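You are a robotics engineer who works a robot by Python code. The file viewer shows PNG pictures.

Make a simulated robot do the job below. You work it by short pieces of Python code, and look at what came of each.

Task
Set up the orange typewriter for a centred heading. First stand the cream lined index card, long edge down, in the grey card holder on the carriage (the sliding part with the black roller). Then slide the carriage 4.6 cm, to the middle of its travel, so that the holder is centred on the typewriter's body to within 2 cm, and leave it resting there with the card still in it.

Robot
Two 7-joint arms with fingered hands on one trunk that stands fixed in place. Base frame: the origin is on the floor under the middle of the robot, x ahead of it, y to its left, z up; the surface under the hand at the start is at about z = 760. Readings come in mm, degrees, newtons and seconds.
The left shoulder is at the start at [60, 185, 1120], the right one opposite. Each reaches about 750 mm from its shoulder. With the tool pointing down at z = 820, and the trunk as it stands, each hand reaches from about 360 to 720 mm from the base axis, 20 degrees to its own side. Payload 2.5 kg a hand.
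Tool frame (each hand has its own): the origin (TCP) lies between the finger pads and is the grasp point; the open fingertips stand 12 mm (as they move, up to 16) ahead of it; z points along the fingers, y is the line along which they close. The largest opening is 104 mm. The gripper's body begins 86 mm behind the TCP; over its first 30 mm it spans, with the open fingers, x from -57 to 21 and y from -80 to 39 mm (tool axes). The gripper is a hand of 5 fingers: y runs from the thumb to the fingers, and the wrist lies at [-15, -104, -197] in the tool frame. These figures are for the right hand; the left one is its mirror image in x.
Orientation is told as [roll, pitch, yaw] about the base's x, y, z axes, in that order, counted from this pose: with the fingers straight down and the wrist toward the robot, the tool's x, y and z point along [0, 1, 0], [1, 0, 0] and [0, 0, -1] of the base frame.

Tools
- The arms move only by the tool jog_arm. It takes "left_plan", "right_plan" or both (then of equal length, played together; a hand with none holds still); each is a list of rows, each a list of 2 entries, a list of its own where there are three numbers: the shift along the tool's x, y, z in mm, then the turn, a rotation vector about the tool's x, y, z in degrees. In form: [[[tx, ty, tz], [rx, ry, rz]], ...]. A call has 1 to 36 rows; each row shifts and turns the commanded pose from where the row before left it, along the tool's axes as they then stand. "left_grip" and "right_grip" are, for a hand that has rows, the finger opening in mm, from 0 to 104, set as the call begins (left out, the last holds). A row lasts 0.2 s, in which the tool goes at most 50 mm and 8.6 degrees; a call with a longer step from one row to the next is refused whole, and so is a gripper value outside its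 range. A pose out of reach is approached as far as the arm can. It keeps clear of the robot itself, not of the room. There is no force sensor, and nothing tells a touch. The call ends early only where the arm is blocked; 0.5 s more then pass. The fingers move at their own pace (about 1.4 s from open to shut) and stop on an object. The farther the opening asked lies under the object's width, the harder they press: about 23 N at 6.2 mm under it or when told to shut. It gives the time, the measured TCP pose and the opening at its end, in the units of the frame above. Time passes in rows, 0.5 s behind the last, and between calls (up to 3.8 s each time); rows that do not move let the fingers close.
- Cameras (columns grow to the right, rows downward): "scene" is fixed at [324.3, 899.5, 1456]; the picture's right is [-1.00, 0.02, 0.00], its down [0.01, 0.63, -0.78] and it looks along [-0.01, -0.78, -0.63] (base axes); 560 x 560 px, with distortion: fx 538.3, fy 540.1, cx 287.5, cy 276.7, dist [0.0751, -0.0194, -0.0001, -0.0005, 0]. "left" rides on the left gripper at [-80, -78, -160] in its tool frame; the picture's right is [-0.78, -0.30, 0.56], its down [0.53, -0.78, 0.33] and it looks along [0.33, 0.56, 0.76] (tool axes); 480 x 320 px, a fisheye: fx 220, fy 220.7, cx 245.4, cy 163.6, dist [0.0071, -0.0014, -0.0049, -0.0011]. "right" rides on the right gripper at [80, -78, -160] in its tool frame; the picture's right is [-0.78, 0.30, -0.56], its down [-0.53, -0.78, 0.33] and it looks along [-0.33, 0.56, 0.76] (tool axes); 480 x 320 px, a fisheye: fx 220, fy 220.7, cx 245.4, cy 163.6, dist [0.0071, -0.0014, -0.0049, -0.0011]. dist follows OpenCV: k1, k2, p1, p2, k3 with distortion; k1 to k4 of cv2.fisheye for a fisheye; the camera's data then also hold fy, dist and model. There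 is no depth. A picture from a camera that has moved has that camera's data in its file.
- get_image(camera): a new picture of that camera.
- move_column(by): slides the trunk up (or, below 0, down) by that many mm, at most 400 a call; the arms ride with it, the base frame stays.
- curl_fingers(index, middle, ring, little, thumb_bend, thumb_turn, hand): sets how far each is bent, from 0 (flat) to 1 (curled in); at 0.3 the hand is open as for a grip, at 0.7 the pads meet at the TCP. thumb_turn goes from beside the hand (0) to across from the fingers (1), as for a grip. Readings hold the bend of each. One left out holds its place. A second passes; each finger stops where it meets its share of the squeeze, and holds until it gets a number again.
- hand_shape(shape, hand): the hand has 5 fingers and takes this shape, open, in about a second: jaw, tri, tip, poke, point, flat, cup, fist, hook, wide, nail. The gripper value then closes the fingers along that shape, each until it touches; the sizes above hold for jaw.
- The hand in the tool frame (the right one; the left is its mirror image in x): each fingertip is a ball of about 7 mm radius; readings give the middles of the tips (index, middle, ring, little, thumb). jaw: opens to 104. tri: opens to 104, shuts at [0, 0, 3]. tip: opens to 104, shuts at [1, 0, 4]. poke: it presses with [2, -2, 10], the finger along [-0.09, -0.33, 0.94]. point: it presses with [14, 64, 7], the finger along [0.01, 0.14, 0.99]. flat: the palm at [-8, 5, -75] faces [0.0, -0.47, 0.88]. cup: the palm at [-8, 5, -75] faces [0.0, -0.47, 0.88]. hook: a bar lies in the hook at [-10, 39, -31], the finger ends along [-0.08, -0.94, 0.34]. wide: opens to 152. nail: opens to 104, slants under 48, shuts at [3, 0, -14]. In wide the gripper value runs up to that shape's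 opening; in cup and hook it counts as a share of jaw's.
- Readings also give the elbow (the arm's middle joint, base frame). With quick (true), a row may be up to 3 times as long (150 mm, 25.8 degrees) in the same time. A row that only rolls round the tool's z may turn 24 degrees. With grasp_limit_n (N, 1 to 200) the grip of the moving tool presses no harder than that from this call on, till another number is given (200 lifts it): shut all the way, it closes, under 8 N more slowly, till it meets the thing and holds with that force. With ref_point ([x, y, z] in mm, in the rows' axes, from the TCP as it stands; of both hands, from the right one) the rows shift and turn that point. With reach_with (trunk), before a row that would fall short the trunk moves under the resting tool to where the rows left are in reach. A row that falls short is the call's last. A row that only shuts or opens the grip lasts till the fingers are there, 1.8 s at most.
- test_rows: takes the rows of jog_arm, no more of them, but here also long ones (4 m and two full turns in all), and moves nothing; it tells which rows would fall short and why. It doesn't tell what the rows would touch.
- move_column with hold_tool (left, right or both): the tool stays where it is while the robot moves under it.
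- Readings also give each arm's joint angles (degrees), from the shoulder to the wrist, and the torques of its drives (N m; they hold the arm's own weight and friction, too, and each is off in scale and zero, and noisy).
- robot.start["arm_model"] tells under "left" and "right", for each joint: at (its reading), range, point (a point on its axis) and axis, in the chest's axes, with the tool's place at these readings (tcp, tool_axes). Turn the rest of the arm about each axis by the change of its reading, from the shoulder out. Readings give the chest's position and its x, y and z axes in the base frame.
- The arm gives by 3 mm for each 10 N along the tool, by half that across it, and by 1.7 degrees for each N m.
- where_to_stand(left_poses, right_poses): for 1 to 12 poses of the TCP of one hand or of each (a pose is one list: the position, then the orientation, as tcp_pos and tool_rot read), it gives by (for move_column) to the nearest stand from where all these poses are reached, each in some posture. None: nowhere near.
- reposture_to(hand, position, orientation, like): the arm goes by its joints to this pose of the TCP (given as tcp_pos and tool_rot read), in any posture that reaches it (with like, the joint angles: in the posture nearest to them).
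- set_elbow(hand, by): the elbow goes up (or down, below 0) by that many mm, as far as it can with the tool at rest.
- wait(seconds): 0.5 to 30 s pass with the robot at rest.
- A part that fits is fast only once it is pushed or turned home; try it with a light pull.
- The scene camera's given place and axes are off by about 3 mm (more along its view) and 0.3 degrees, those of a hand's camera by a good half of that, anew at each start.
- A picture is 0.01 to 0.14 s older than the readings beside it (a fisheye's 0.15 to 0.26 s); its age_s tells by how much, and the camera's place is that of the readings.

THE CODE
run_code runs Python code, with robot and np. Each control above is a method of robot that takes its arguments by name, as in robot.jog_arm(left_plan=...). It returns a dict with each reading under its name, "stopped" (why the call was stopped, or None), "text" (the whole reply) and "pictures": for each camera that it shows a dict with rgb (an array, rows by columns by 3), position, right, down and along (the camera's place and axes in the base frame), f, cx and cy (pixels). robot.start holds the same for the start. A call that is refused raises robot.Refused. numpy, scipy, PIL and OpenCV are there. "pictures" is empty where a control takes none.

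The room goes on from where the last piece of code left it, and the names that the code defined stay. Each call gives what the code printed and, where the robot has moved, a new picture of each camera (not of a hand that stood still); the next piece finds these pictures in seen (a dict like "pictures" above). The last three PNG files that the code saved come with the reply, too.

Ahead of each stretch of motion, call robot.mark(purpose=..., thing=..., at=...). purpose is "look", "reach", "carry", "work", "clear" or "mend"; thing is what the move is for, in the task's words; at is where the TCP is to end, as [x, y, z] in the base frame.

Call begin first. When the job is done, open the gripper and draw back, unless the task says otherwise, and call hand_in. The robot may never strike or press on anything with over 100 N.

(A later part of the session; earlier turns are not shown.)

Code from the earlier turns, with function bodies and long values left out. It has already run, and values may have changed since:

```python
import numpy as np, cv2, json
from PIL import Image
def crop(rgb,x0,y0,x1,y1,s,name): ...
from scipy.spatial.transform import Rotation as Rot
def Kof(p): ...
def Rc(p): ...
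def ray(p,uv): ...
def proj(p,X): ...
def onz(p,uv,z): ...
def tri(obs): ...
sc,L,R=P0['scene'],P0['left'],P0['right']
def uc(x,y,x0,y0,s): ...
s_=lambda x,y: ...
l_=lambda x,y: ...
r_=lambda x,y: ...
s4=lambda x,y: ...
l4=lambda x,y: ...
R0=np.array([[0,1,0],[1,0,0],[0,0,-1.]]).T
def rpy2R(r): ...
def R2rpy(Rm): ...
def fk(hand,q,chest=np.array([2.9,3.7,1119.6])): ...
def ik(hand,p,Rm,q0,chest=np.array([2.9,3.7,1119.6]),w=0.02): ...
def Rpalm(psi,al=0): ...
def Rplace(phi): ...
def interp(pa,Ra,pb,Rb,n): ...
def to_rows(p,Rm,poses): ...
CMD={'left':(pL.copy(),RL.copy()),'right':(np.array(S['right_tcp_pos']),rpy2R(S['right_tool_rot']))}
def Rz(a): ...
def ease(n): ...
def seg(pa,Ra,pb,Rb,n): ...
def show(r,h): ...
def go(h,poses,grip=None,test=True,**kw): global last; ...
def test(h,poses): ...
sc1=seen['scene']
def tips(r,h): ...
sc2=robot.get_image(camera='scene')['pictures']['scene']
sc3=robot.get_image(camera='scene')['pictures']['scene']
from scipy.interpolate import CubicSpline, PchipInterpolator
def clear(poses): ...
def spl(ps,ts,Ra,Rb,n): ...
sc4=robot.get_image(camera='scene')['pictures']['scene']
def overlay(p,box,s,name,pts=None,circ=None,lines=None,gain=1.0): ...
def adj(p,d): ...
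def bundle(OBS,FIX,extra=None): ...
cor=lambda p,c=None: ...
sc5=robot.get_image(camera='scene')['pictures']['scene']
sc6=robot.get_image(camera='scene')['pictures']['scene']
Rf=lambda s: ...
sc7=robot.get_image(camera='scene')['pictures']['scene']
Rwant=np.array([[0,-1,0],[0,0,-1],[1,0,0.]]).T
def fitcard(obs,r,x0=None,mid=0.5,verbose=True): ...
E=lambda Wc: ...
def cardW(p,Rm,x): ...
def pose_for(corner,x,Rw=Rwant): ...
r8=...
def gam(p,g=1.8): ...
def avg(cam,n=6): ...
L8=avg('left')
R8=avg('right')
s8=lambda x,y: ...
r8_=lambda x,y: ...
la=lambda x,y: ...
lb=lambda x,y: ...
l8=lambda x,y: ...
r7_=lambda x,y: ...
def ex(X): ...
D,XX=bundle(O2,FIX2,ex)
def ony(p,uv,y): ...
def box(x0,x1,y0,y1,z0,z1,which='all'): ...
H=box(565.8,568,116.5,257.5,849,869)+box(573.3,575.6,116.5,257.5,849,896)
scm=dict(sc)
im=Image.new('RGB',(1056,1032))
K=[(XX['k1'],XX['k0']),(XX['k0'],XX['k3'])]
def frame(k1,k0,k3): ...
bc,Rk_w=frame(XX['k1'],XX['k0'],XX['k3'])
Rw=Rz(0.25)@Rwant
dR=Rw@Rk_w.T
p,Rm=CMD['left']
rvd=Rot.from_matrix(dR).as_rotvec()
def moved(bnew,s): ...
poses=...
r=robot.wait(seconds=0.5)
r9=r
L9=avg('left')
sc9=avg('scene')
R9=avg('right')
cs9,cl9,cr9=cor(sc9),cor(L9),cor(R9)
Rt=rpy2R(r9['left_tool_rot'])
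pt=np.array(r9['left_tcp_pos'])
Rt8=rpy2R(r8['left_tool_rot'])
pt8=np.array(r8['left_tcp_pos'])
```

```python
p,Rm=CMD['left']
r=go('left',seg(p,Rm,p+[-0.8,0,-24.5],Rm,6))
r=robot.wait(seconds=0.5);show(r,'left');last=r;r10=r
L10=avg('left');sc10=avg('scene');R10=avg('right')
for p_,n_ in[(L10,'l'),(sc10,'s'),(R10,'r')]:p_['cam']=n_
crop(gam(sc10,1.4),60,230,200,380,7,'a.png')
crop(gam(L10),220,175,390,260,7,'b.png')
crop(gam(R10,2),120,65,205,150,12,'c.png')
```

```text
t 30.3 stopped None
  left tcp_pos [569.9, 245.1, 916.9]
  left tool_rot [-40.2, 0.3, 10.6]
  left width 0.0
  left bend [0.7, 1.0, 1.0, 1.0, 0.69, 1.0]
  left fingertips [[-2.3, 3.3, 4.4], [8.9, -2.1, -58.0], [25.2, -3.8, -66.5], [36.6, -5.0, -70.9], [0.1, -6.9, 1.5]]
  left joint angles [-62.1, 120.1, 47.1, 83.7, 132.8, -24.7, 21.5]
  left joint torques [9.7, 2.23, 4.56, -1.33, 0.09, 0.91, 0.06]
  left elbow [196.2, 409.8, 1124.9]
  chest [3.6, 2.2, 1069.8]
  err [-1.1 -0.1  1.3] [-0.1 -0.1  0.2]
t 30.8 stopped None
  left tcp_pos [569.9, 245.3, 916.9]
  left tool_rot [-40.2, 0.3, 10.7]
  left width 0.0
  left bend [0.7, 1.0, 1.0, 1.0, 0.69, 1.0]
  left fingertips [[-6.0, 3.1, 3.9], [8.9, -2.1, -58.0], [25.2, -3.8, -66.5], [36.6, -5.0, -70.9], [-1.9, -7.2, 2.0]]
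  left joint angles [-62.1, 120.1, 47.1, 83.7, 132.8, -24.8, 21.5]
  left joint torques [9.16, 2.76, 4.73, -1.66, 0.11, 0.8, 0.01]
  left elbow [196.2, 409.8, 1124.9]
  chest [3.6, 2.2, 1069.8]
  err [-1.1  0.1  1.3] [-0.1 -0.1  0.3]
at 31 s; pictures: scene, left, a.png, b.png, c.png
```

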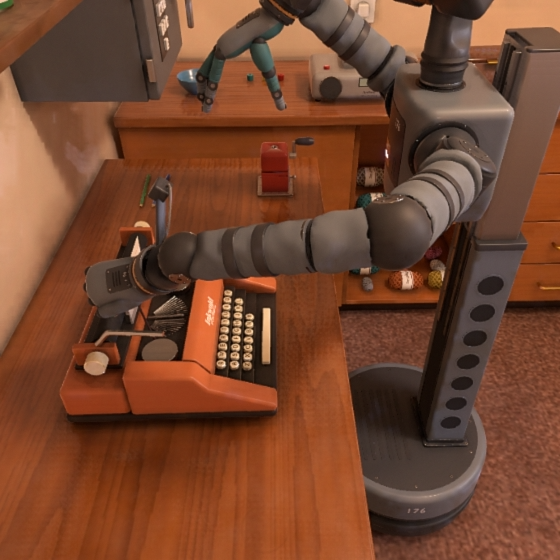

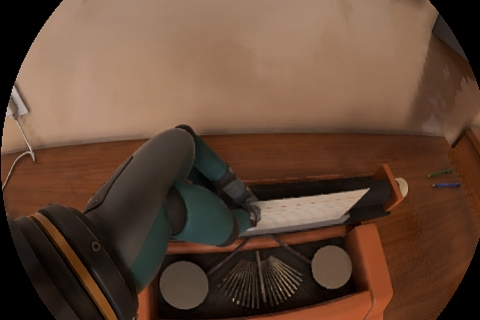

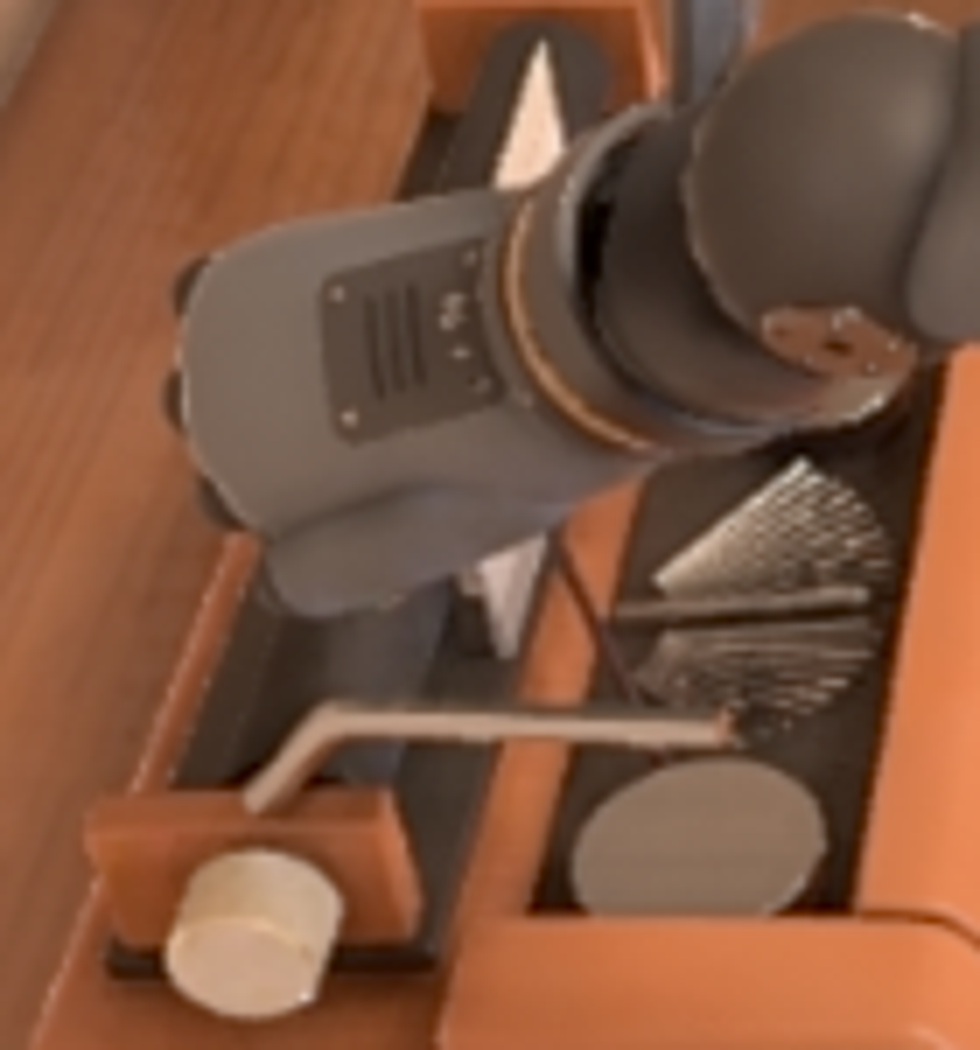

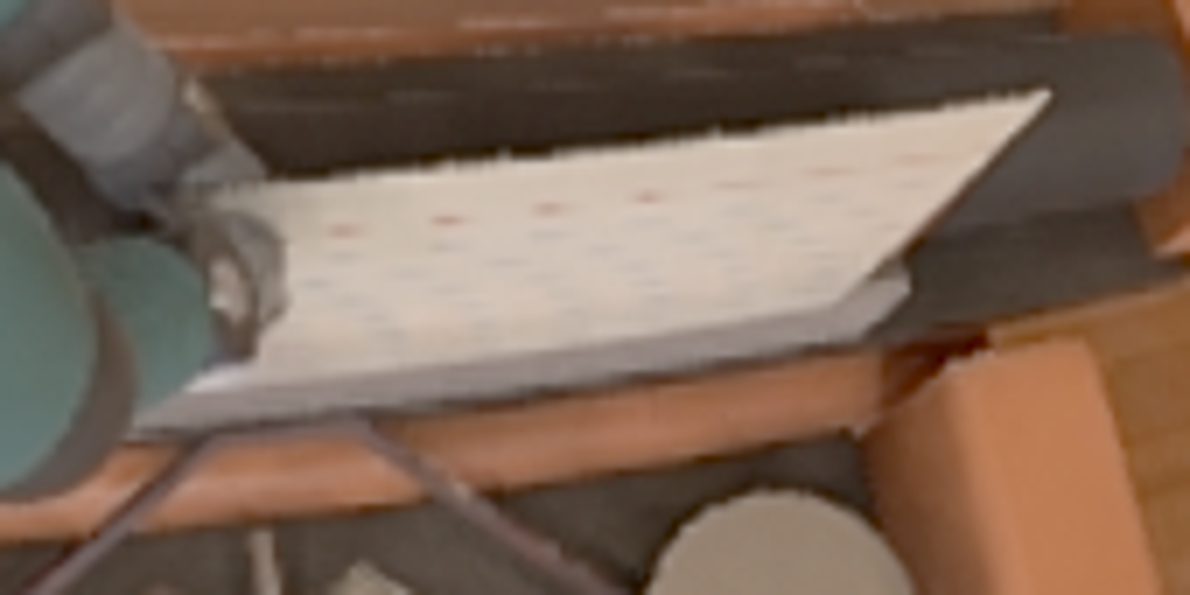

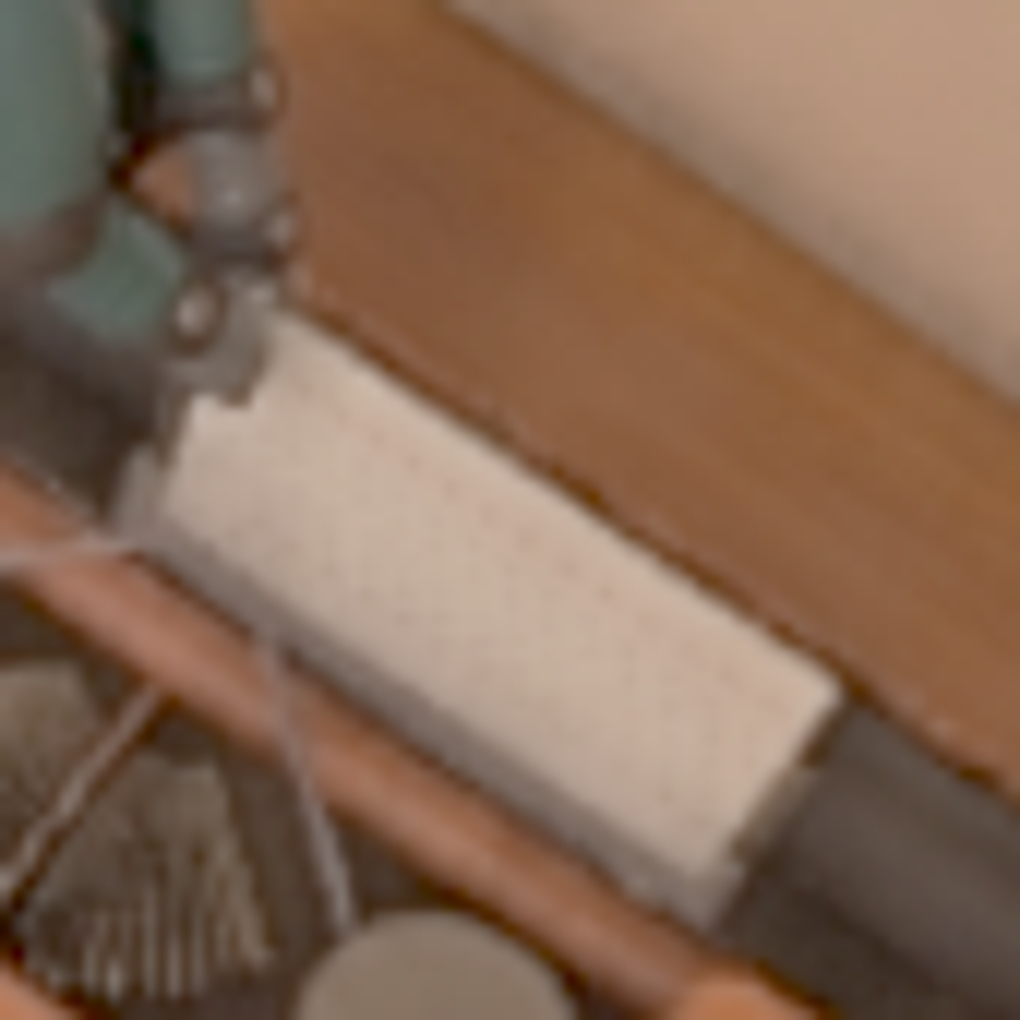

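```python
cs10,cl10,cr10=cor(sc10),cor(L10),cor(R10)
print('k0',tri([(cl10,uc(835,308,220,175,7)),(cr10,uc(697,882,120,65,12))]))
print('k3',tri([(cl10,uc(1056,88,220,175,7)),(cr10,uc(843,690,120,65,12)),(cs10,uc(543,35,60,230,7))]))
print('k1',ony(cr10,uc(158,510,120,65,12),250.5))
print('lipRb',tri([(cl10,uc(866,334,220,175,7)),(cr10,uc(707,928,120,65,12))]))
crop(gam(L10,1.3),315,195,365,235,22,'a.png')
a=Image.fromarray(gam(sc10)).crop((118,298,148,330)).resize((540,576),Image.BICUBIC);b=Image.fromarray(gam(sc9)).crop((118,298,148,330)).resize((540,576),Image.BICUBIC)
im=Image.new('RGB',(1080,576));im.paste(a,(0,0));im.paste(b,(540,0));im.save('b.png')
overlay(cl10,(228,180,378,255),7,'c.png',lines=H,gain=1.8)
```

```text
k0 (array([568.8, 123.8, 855.1]), array([ 0. , -0.2, -0.3,  0.2]))
k3 (array([569.7, 122.7, 930.8]), array([-0. , -0.3, -0.1,  0.1,  0.4,  0.1]))
k1 [567.66566532 250.5        858.95992344]
lipRb (array([563.7, 117.2, 852.2]), array([ 0. , -0.1, -0.2,  0.1]))
at 31 s; pictures: a.png, b.png, c.png
```

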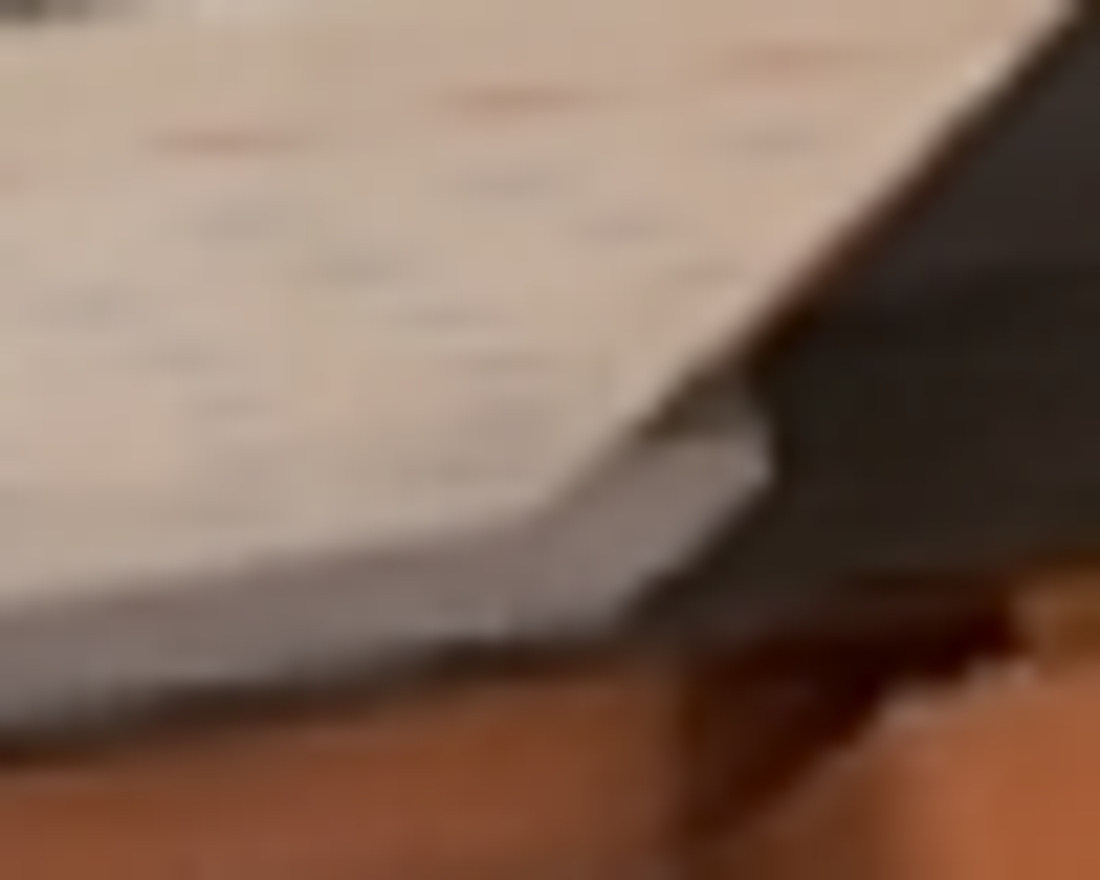

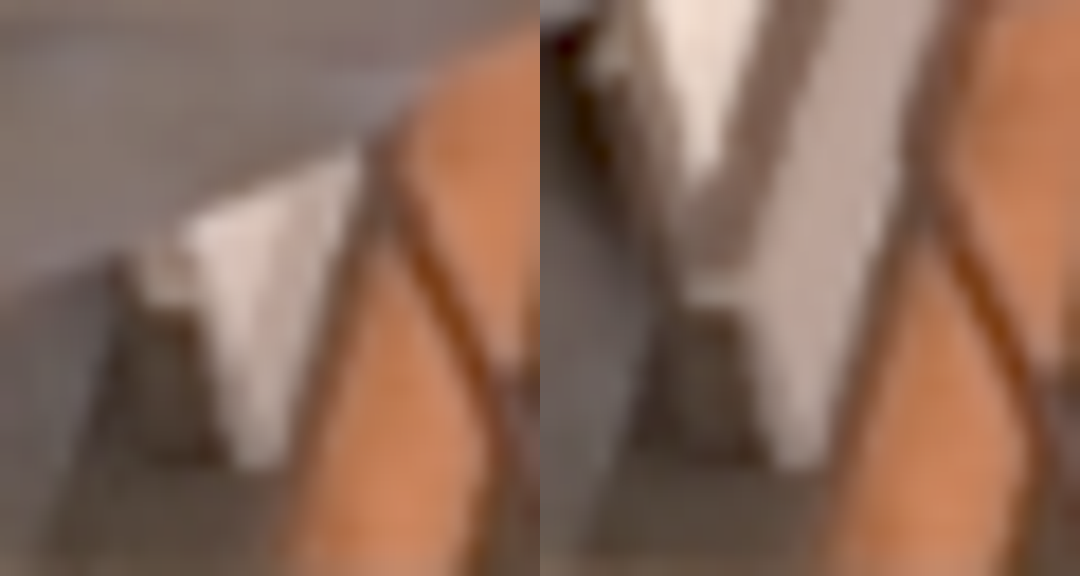

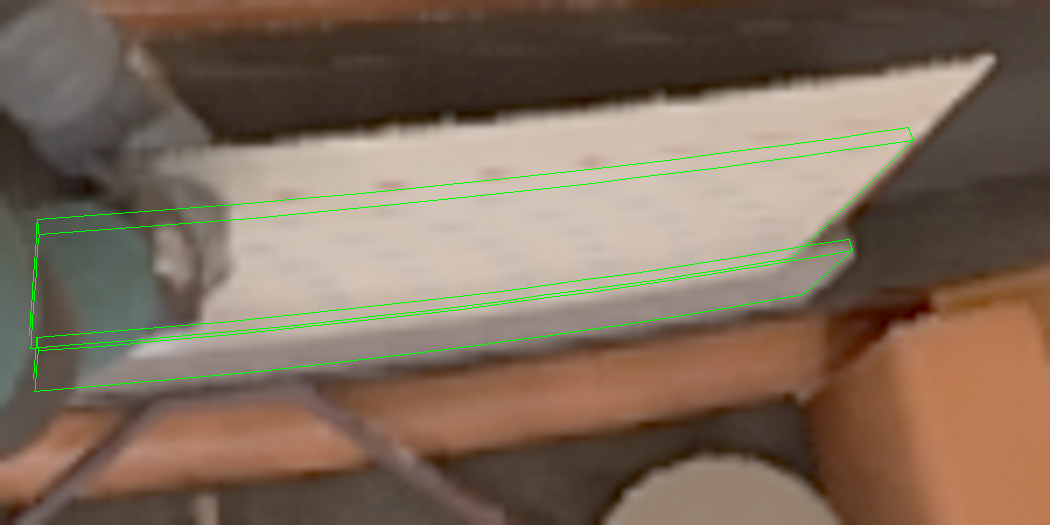

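```python
p,Rm=CMD['left'];pend=np.array([400.,390.,1010.])
robot.mark(purpose='clear',thing='index card',at=pend.tolist())
r=go('left',[(p,Rm)]*3,grip=24)
f=PchipInterpolator([0,.14,.34,.6,1],np.array([p,p+[0,14,24],p+[-14,40,64],[500,330,1005],pend]))
poses=[(f(s),Rm) for s in ease(11)]
t=robot.test_rows(left_plan=to_rows(p,Rm,poses))['text'];print(t)
r=go('left',poses)
r=robot.wait(seconds=0.5);last=r
L11=avg('left');sc11=avg('scene');R11=avg('right')
for p_,n_ in[(L11,'l'),(sc11,'s'),(R11,'r')]:p_['cam']=n_
crop(gam(sc11,1.3),60,210,180,390,6,'a.png')
crop(gam(R11,1.8),80,50,240,180,7,'c.png')
crop(gam(L11,1.5),240,80,420,220,6,'b.png')
```

```text
t 32.7 stopped None
  left tcp_pos [569.9, 245.4, 916.9]
  left tool_rot [-40.2, 0.3, 10.7]
  left width 24.1
  left bend [0.6, 0.93, 0.95, 0.96, 0.6, 1.0]
  left fingertips [[-0.9, 19.3, 5.4], [9.9, -4.0, -46.2], [24.8, -7.8, -55.2], [36.6, -7.7, -61.9], [-0.6, -19.7, 3.2]]
  left joint angles [-62.1, 120.1, 47.1, 83.7, 132.8, -24.8, 21.5]
  left joint torques [9.41, 2.85, 4.69, -1.35, 0.18, 0.87, -0.02]
  left elbow [196.2, 409.8, 1124.9]
  chest [3.6, 2.2, 1069.8]
  err [-1.1  0.2  1.3] [-0.1 -0.1  0.3]
every row is in reach
left fingertips at the last pose, as now bent (base frame): [[419.0, 390.0, 1009.0], [389.0, 426.0, 1041.0], [383.0, 443.0, 1038.0], [379.0, 455.0, 1035.0], [380.0, 384.0, 1009.0]]
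t 35.5 stopped None
  left tcp_pos [398.6, 389.5, 1011.2]
  left tool_rot [-40.1, 0.4, 10.6]
  left width 24.1
  left bend [0.6, 0.93, 0.95, 0.96, 0.6, 1.0]
  left fingertips [[-0.9, 19.3, 5.4], [9.9, -4.0, -46.2], [25.2, -6.6, -55.4], [36.6, -7.7, -61.9], [-0.6, -19.7, 3.2]]
  left joint angles [-25.0, 77.5, 56.6, 93.3, 108.9, -77.6, 21.6]
  left joint torques [3.58, 8.65, 4.02, 0.67, 0.53, 0.85, -0.06]
  left elbow [53.3, 448.9, 1024.7]
  chest [1.8, 2.5, 1070.1]
  err [-1.4 -0.5  1.2] [-0.   0.1  0.2]
at 36 s; pictures: scene, left, a.png, c.png, b.png
```

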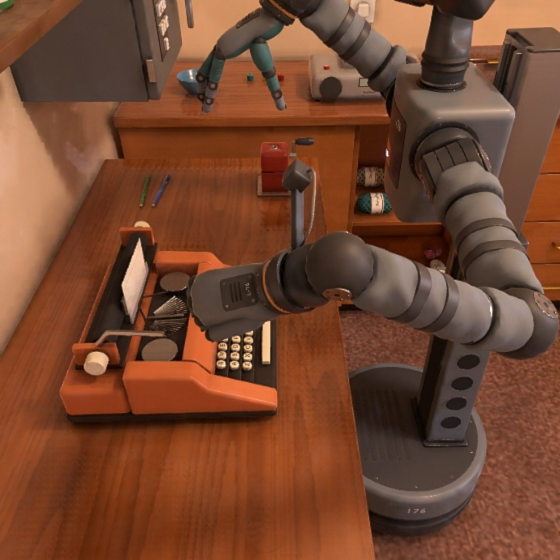

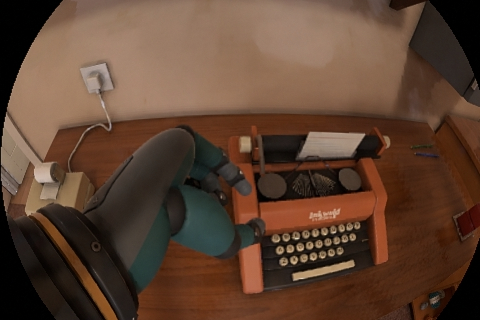

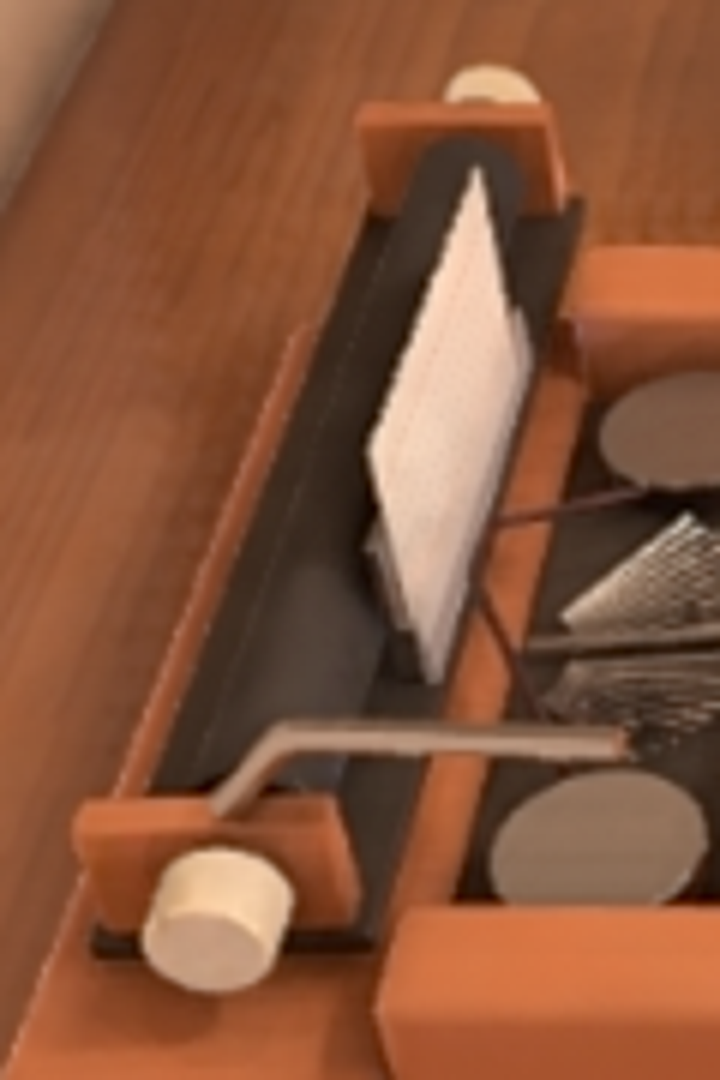

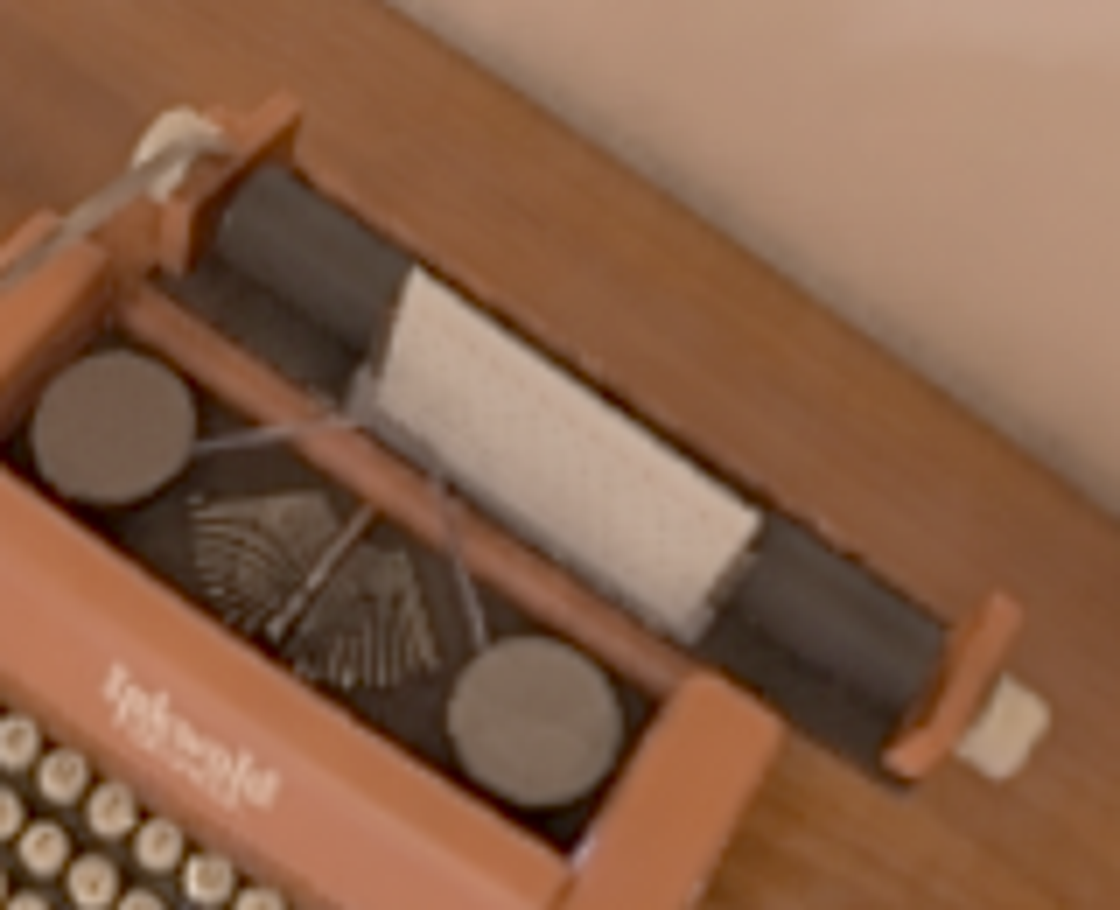

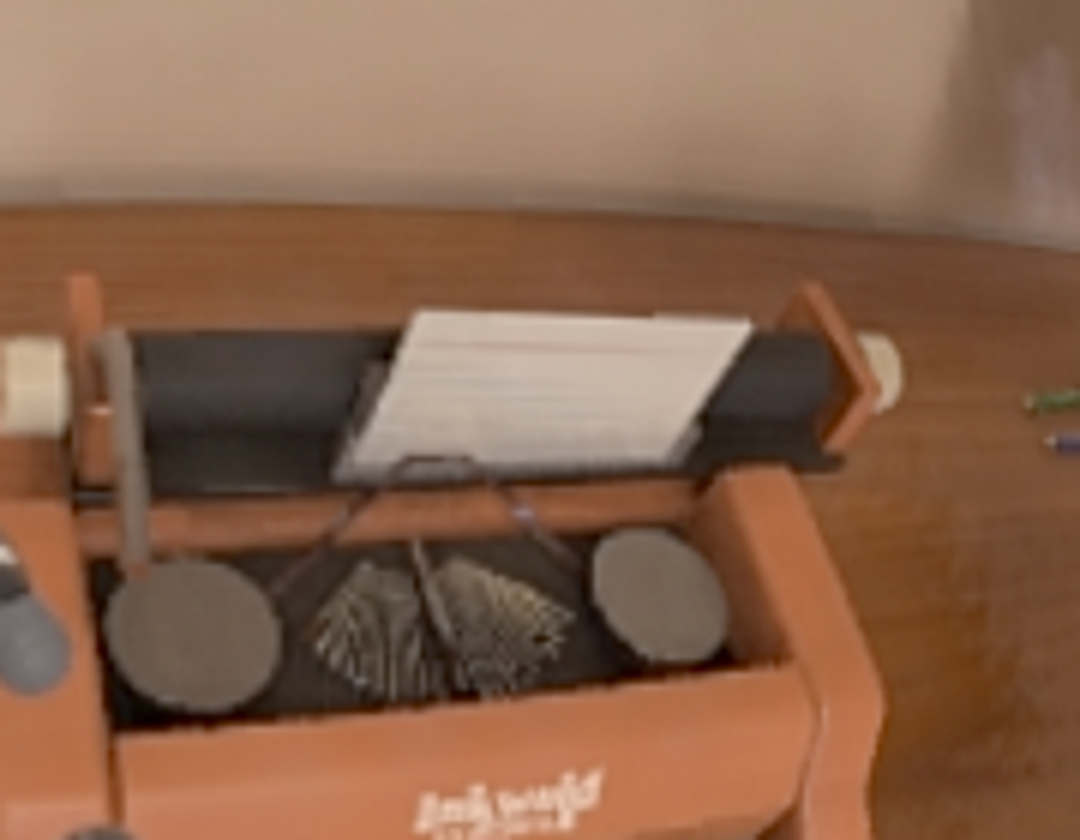

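```python
cs11,cl11,cr11=cor(sc11),cor(L11),cor(R11)
a_=lambda x,y:(cs11,uc(x,y,60,210,6));b_=lambda x,y:(cl11,uc(x,y,240,80,6));c_=lambda x,y:(cr11,uc(x,y,80,50,7))
print('k2',tri([a_(368,450),b_(417,310),c_(416,266)]))
print('k3',tri([a_(477,163),b_(755,320),c_(762,516)]))
print('k1',tri([b_(350,464),c_(372,412)]))
print('k0',tri([b_(669,466),c_(687,630)]))
print('lip bl',tri([a_(440,683),b_(334,484),c_(346,412)]))
print('lip br',tri([b_(682,468),c_(692,648)]))
print('Rplate top back outer',tri([a_(358,103),b_(818,281),c_(1021,608)]))
print('Rplate top front outer',tri([a_(548,102),b_(879,395),c_(945,735)]))
print('base front right',tri([a_(583,198),b_(845,457),c_(912,785)]))
cr0=cor(R)
print('knob centre',tri([c_(1004,727),(cr0,uc(970,508,20,60,5))]))
for q in [(1005,672),(1050,718),(1000,782),(957,752)]: print(q,onz(cr11,uc(*q,80,50,7),870).round(1))
kn=lambda y,rad:[(np.array([592+rad*np.cos(t),y,870+rad*np.sin(t)]),np.array([592+rad*np.cos(t+.3),y,870+rad*np.sin(t+.3)])) for t in np.arange(0,6.3,.3)]
overlay(cr11,(200,125,240,170),14,'a1.png',lines=kn(8,15)+kn(28,15),gain=1.8)
overlay(cs11,(115,212,155,257),14,'a2.png',lines=kn(8,15)+kn(28,15),gain=1.3)
im=Image.new('RGB',(1120,630));im.paste(Image.open('a1.png'),(0,0));im.paste(Image.open('a2.png'),(560,0));im.save('a.png')
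crop(gam(sc11,1.5),0,0,260,160,4,'b.png');crop(gam(R11,1.6),290,0,480,260,4,'c.png')
print(last['right_tcp_pos'],last['right_tool_rot'],last['right_joint angles'],last['right_elbow'])
```

```text
k2 (array([571.4, 251.1, 925.4]), array([-0.1,  0.1,  0.2, -0.4, -0.3,  0.4]))
k3 (array([567.9, 123.6, 926.4]), array([-0.1,  0.3,  0.5, -0.5, -0.3,  0.3]))
k1 (array([572.4, 251.5, 847.9]), array([ 0.1,  0.3,  0.1, -0.3]))
k0 (array([568.7, 121. , 847.6]), array([-0.2, -0.8, -0.4,  0.7]))
lip bl (array([565.1, 258.4, 849.1]), array([ 0.1,  0.5,  0.6, -0.4, -0.2, -0.1]))
lip br (array([565.2, 116.6, 848.5]), array([-0. , -0.2, -0.1,  0.2]))
Rplate top back outer (array([629.3,  31. , 886.6]), array([ 0.2,  0.4,  0.3, -0.2,  0.1, -0.2]))
Rplate top front outer (array([568.2,  35.2, 887.8]), array([ 0.5,  0.8,  0.5, -0.7,  0.3, -0.2]))
base front right (array([566.5,  29.2, 848.9]), array([-0.5, -0.2,  0.2, -0.1, -0.6,  0.6]))
knob centre (array([565.5,  25.2, 912.1]), array([ 0.2,  0.3, -0.2, -0.3]))
(1005, 672) [614.7  21.8 870. ]
(1050, 718) [ 6.094e+02 -1.000e-01  8.700e+02]
(1000, 782) [575.8   6.8 870. ]
(957, 752) [576.1  24.8 870. ]
[378.2, 53.8, 1129.8] [0.0, 0.2, 0.0] [126.4, 7.3, -72.3, 89.5, -90.7, 107.6, -98.0] [276.9, -200.3, 1233.1]
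at 36 s; pictures: a.png, b.png, c.png
```

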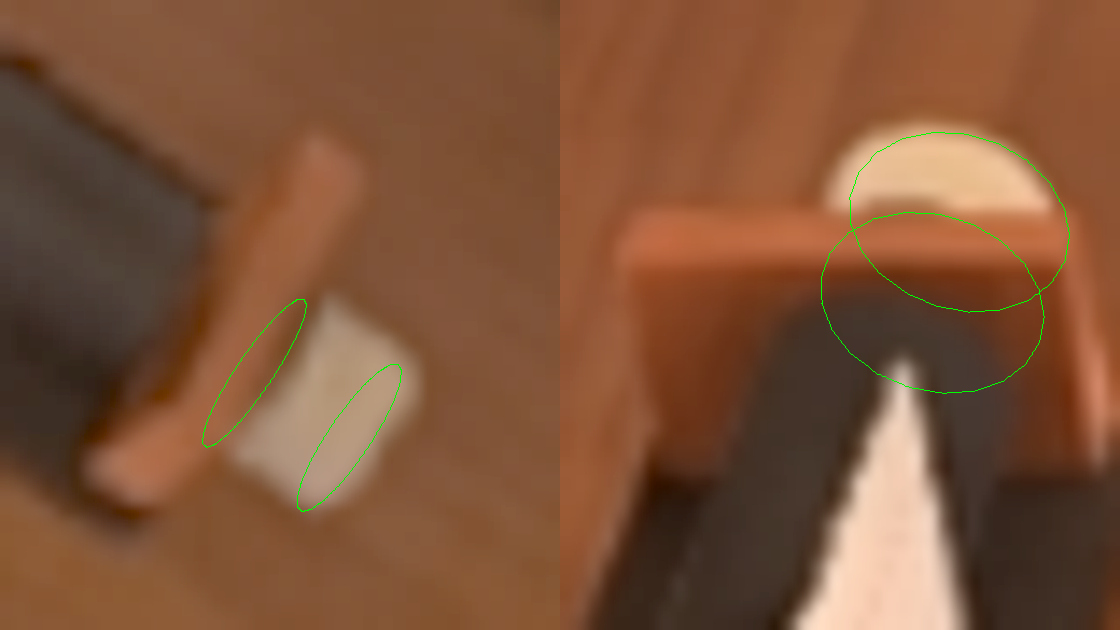

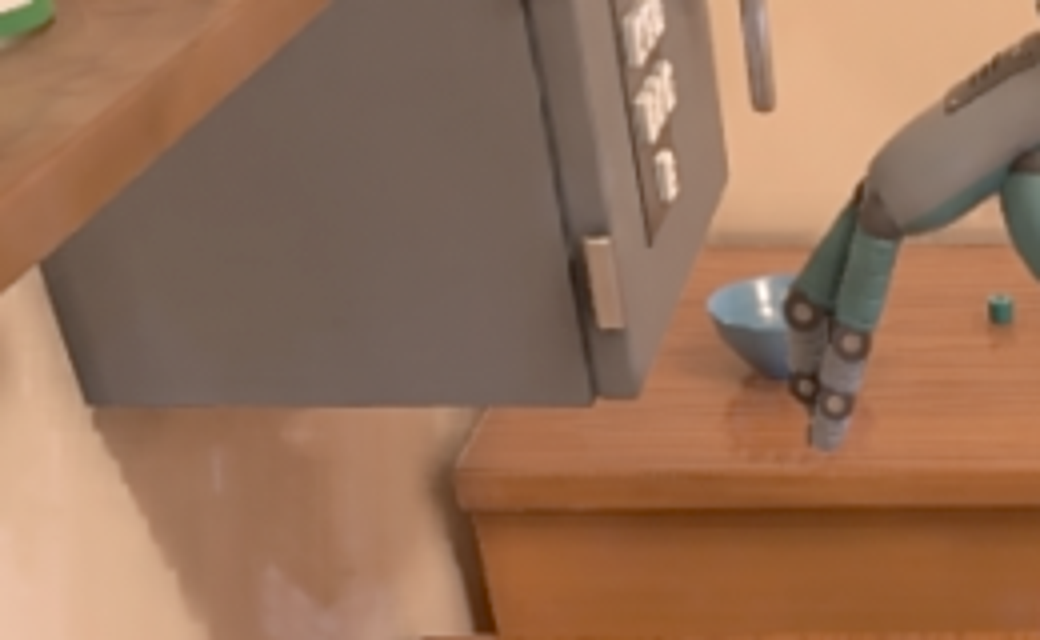

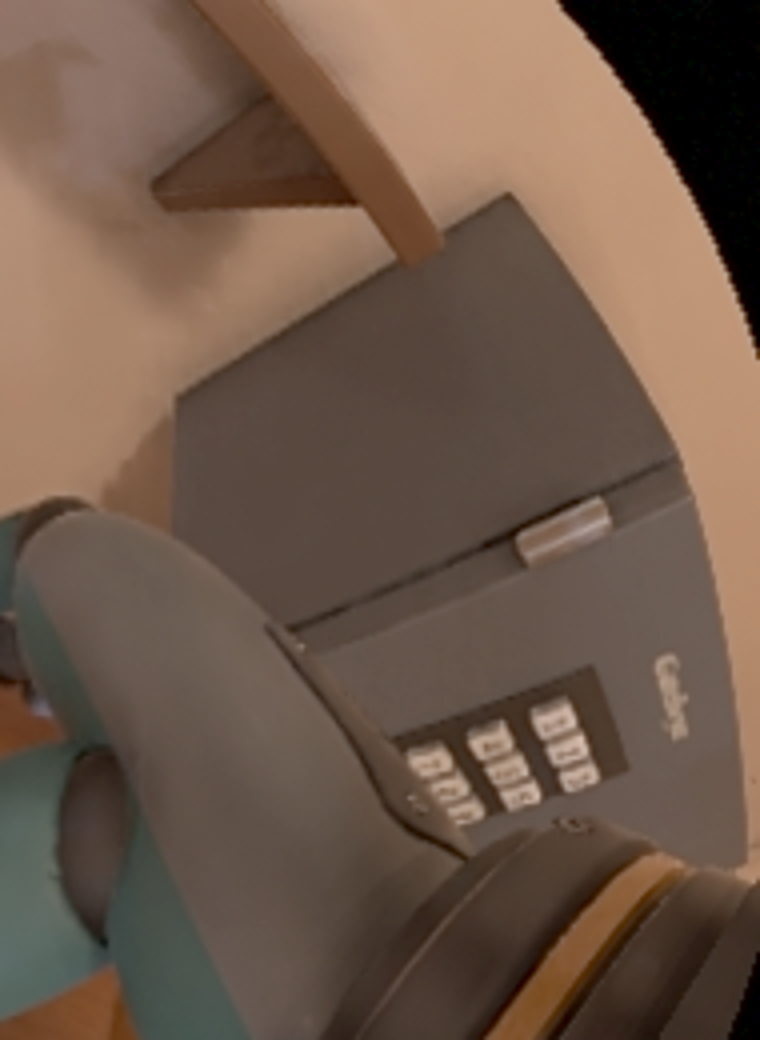

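```python
sa=lambda x,y:(cs11,uc(x,y,0,0,4));ra=lambda x,y:(cr11,uc(x,y,290,0,4))
Pb,_=tri([sa(88,404),ra(176,400)]);print('safe back bottom',Pb,_)
print('safe front bottom',onz(*sa(638,398),Pb[2]).round(0),onz(*sa(728,180),Pb[2]).round(0))
print('hinge',tri([sa(600,285),ra(565,530)]))
print('bracket tip',tri([ra(152,186),(cl11,(392,8))]))
o,d=ray(*ra(420,265));print('shelf corner ray',[(o+d*t).round(0) for t in(250,300,350,400)])
o,d=ray(*sa(0,292));print('shelf edge ray',[(o+d*t).round(0) for t in(400,500,600,700,800)])
print('shelf corner proj',proj(cs11,[ray(*ra(420,265))[0]+ray(*ra(420,265))[1]*t for t in(250,300,350,400)]).round(0))
pR=np.array(last['right_tcp_pos']);RR_=rpy2R(last['right_tool_rot'])
CMD['right']=(pR.copy(),RR_.copy())
qR=np.array(last['right_joint angles']);ch=np.array(last['chest position'])
for name,Rt in [('down',R0),('roll15',Rot.from_euler('x',15,degrees=True).as_matrix()@R0),('roll30',Rot.from_euler('x',30,degrees=True).as_matrix()@R0)]:
    q=qR.copy()
    for pp,Rr in interp(pR,RR_,np.array([594,0,872.]),Rt,10): q,e=ik('right',pp,Rr,q,ch)
    print(name,q.round(0),round(e,1),fk('right',q,ch)[2][[3,5]].round(0))
```

```text
safe back bottom [ 814.9 -143.8 1061.9] [-0.  -0.1 -0.1  0.1]
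safe front bottom [ 556. -153. 1062.] [ 557. -507. 1062.]
hinge (array([ 559.1, -129.9, 1193. ]), array([ -6.6, -41.6, -44.8,  15.2]))
bracket tip (array([ 799. ,  -11.4, 1154.6]), array([-0.5,  1. ,  0. , -1.2]))
shelf corner ray [array([ 519.,   13., 1276.]), array([ 562.,  -12., 1273.]), array([ 606.,  -36., 1270.]), array([ 649.,  -61., 1267.])]
shelf edge ray [array([ 493.,  558., 1345.]), array([ 536.,  472., 1316.]), array([ 578.,  386., 1288.]), array([ 620.,  300., 1260.]), array([ 662.,  214., 1231.])]
shelf corner proj [[142.  -6.]
 [116.  -7.]
 [ 91.  -9.]
 [ 67. -11.]]
down [  92.   10.  -95.   66. -118.   68. -117.] 0.0 [[ 328. -213. 1080.]
 [ 490.  -15. 1069.]]
roll15 [  87.   20.  -89.   72. -117.   58. -115.] 0.0 [[ 320. -257. 1059.]
 [ 490.  -65. 1059.]]
roll30 [  81.   27.  -83.   76. -113.   47. -116.] 0.0 [[ 306. -289. 1033.]
 [ 490. -112. 1035.]]
at 36 s; pictures: none, as the robot has not moved
```

```python
pk=np.array([589.,-19.,868.])
robot.mark(purpose='reach',thing='carriage',at=pk.tolist())
p,Rm=CMD['right']
f=PchipInterpolator([0,.45,.78,1],np.array([p,[490,2,1025],[570,-21,935],pk]))
poses=[(f(s),R0) for s in ease(12)]
t=robot.test_rows(right_plan=to_rows(p,Rm,poses+[(pk+[0,56,0],R0)]))['text'];print(t)
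if t.startswith('every row'):
    r=go('right',poses,grip=3)
    r=robot.wait(seconds=0.5);last=r;show(r,'right');T12=tips(r,'right');print(T12.round(1))
    L12=avg('left',3);sc12=avg('scene',3);R12=avg('right',3)
    for p_,n_ in[(L12,'l'),(sc12,'s'),(R12,'r')]:p_['cam']=n_
    kn=lambda y,rad,x=594:[(np.array([x+rad*np.cos(t),y,870+rad*np.sin(t)]),np.array([x+rad*np.cos(t+.3),y,870+rad*np.sin(t+.3)])) for t in np.arange(0,6.3,.3)]
    overlay(cor(R12),(140,110,300,250),6,'a.png',lines=kn(5,16)+kn(24,16),circ=[(T12[0],7.2),(T12[4],8.2)],gain=1.8)
    overlay(cor(sc12),(90,150,200,270),8,'b.png',lines=kn(5,16),gain=1.3)
```

```text
every row is in reach
right fingertips at the last pose, as now bent (base frame): [[646.0, 43.0, 866.0], [647.0, 26.0, 865.0], [647.0, 9.0, 869.0], [645.0, -6.0, 888.0], [529.0, 37.0, 866.0]]
t 39.5 stopped None
  right tcp_pos [589.2, -19.0, 868.4]
  right tool_rot [0.0, 0.2, 0.0]
  right width 6.4
  right bend [0.69, 0.69, 0.69, 0.64, 0.66, 1.0]
  right fingertips [[6.2, 9.3, 4.2], [-10.9, 9.1, 4.0], [-27.5, 8.8, -0.3], [-43.0, 17.7, -12.5], [-0.4, -13.7, 3.3]]
  right joint angles [95.6, 15.3, -99.9, 72.8, -115.9, 65.3, -114.1]
  right joint torques [12.46, -0.13, 3.53, -1.0, -0.65, -0.29, -0.04]
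  right elbow [327.8, -236.5, 1092.6]
  chest [3.4, 1.7, 1070.9]
  err [0.2 0.  0.4] [0.  0.2 0. ]
t 40.0 stopped None
  right tcp_pos [587.1, -20.5, 868.6]
  right tool_rot [0.0, 0.2, 0.0]
  right width 3.8
  right bend [0.69, 0.69, 0.69, 0.68, 0.69, 1.0]
  right fingertips [[6.2, 9.3, 4.2], [-11.4, 7.9, 4.1], [-27.5, 8.8, -0.3], [-43.4, 11.5, -12.1], [-0.5, -10.6, 3.1]]
  right joint angles [95.7, 15.4, -99.8, 73.1, -115.9, 65.4, -113.9]
  right joint torques [12.53, 0.16, 3.6, -0.75, -0.67, -0.29, -0.04]
  right elbow [325.8, -238.7, 1095.1]
  chest [3.3, 1.8, 1070.9]
  err [-1.9 -1.5  0.6] [0.  0.2 0. ]
[[596.4 -14.3 864.4]
 [595.  -31.9 864.5]
 [595.9 -48.  868.9]
 [598.6 -63.9 880.7]
 [576.5 -21.  865.5]]
at 40 s; pictures: scene, right, a.png, b.png
```

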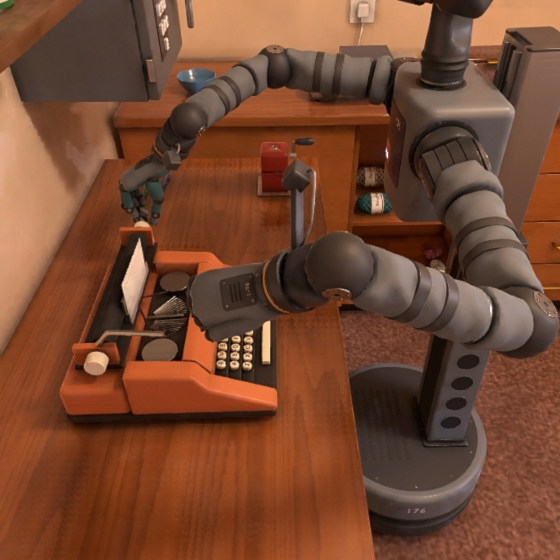

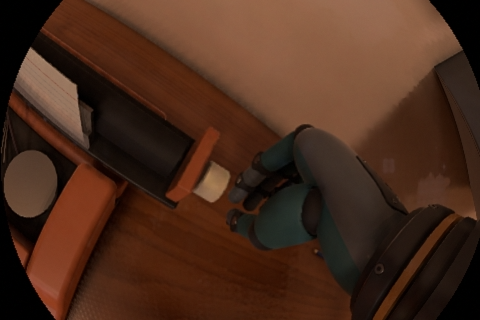

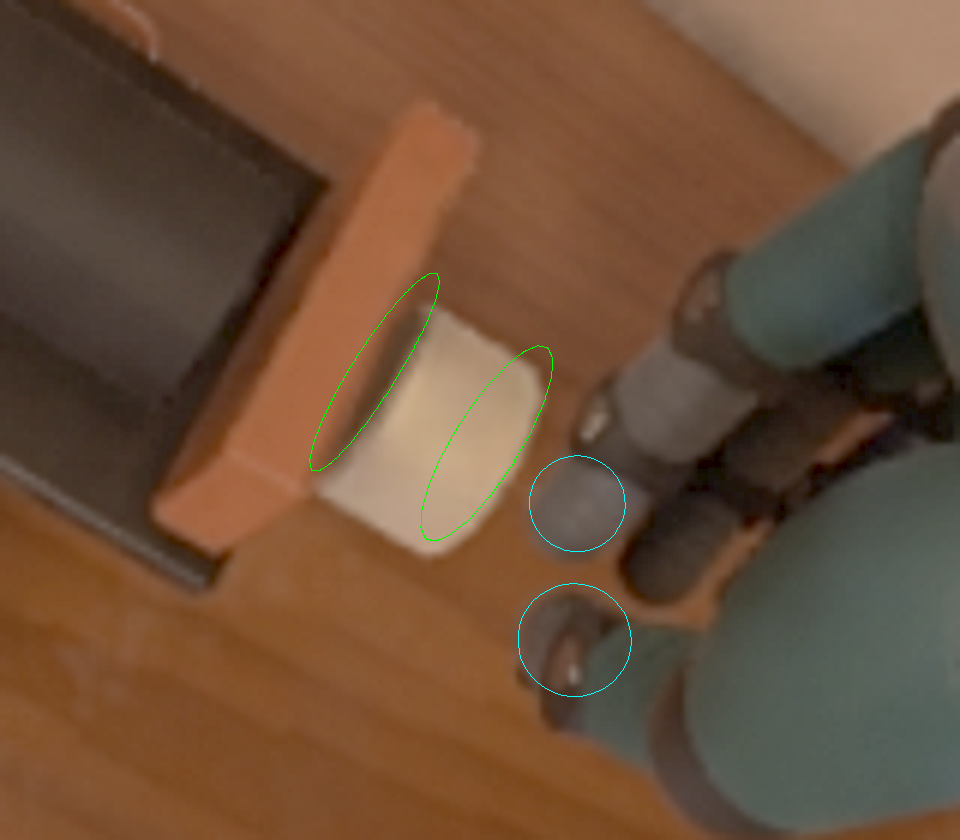

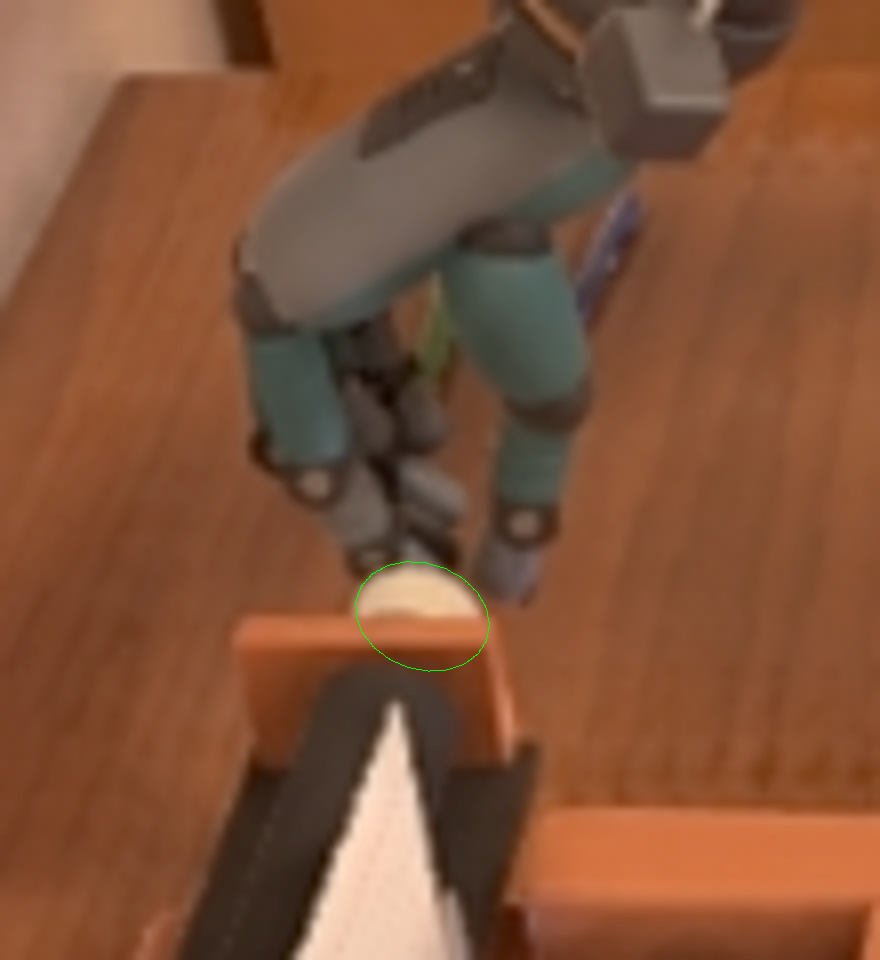

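```python
p,Rm=CMD['right'];pe=p+[0,58,0]
robot.mark(purpose='work',thing='carriage',at=pe.tolist())
r=go('right',seg(p,Rm,pe,Rm,11))
r=robot.wait(seconds=0.5);last=r;show(r,'right')
L13=avg('left',3);sc13=avg('scene',3);R13=avg('right',3)
for p_,n_ in[(L13,'l'),(sc13,'s'),(R13,'r')]:p_['cam']=n_
crop(gam(sc13,1.3),50,210,190,430,5,'a.png')
crop(gam(L13,1.5),215,100,405,300,5,'b.png')
crop(gam(R13,1.6),0,30,280,260,4,'c.png')
```

```text
t 42.5 stopped None
  right tcp_pos [588.8, 38.3, 868.6]
  right tool_rot [0.0, 0.2, 0.0]
  right width 3.2
  right bend [0.7, 0.69, 0.69, 0.69, 0.69, 1.0]
  right fingertips [[6.9, 8.3, 4.0], [-11.4, 7.9, 4.1], [-27.5, 8.8, -0.3], [-43.0, 10.8, -12.4], [0.0, -8.5, 3.0]]
  right joint angles [94.8, 3.8, -99.3, 62.7, -115.3, 66.6, -113.2]
  right joint torques [12.12, -0.28, 3.43, -0.43, -0.63, -0.48, 0.01]
  right elbow [330.9, -182.9, 1090.1]
  chest [3.4, 2.0, 1070.9]
  err [-0.2 -0.7  0.6] [0.  0.2 0. ]
t 43.3 stopped None
  right tcp_pos [588.6, 38.5, 868.8]
  right tool_rot [0.0, 0.2, 0.0]
  right width 3.2
  right bend [0.7, 0.69, 0.69, 0.69, 0.69, 1.0]
  right fingertips [[5.6, 7.5, 3.9], [-11.4, 7.9, 4.1], [-27.5, 8.8, -0.3], [-43.0, 10.8, -12.4], [0.0, -8.5, 3.0]]
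  right joint angles [94.9, 3.9, -99.3, 62.8, -115.3, 66.6, -113.1]
  right joint torques [12.95, 0.32, 3.21, -0.42, -0.72, -0.23, 0.02]
  right elbow [328.8, -185.1, 1088.9]
  chest [3.4, 2.2, 1070.9]
  err [-0.4 -0.5  0.8] [0.  0.2 0. ]
at 43 s; pictures: scene, right, a.png, b.png, c.png
```

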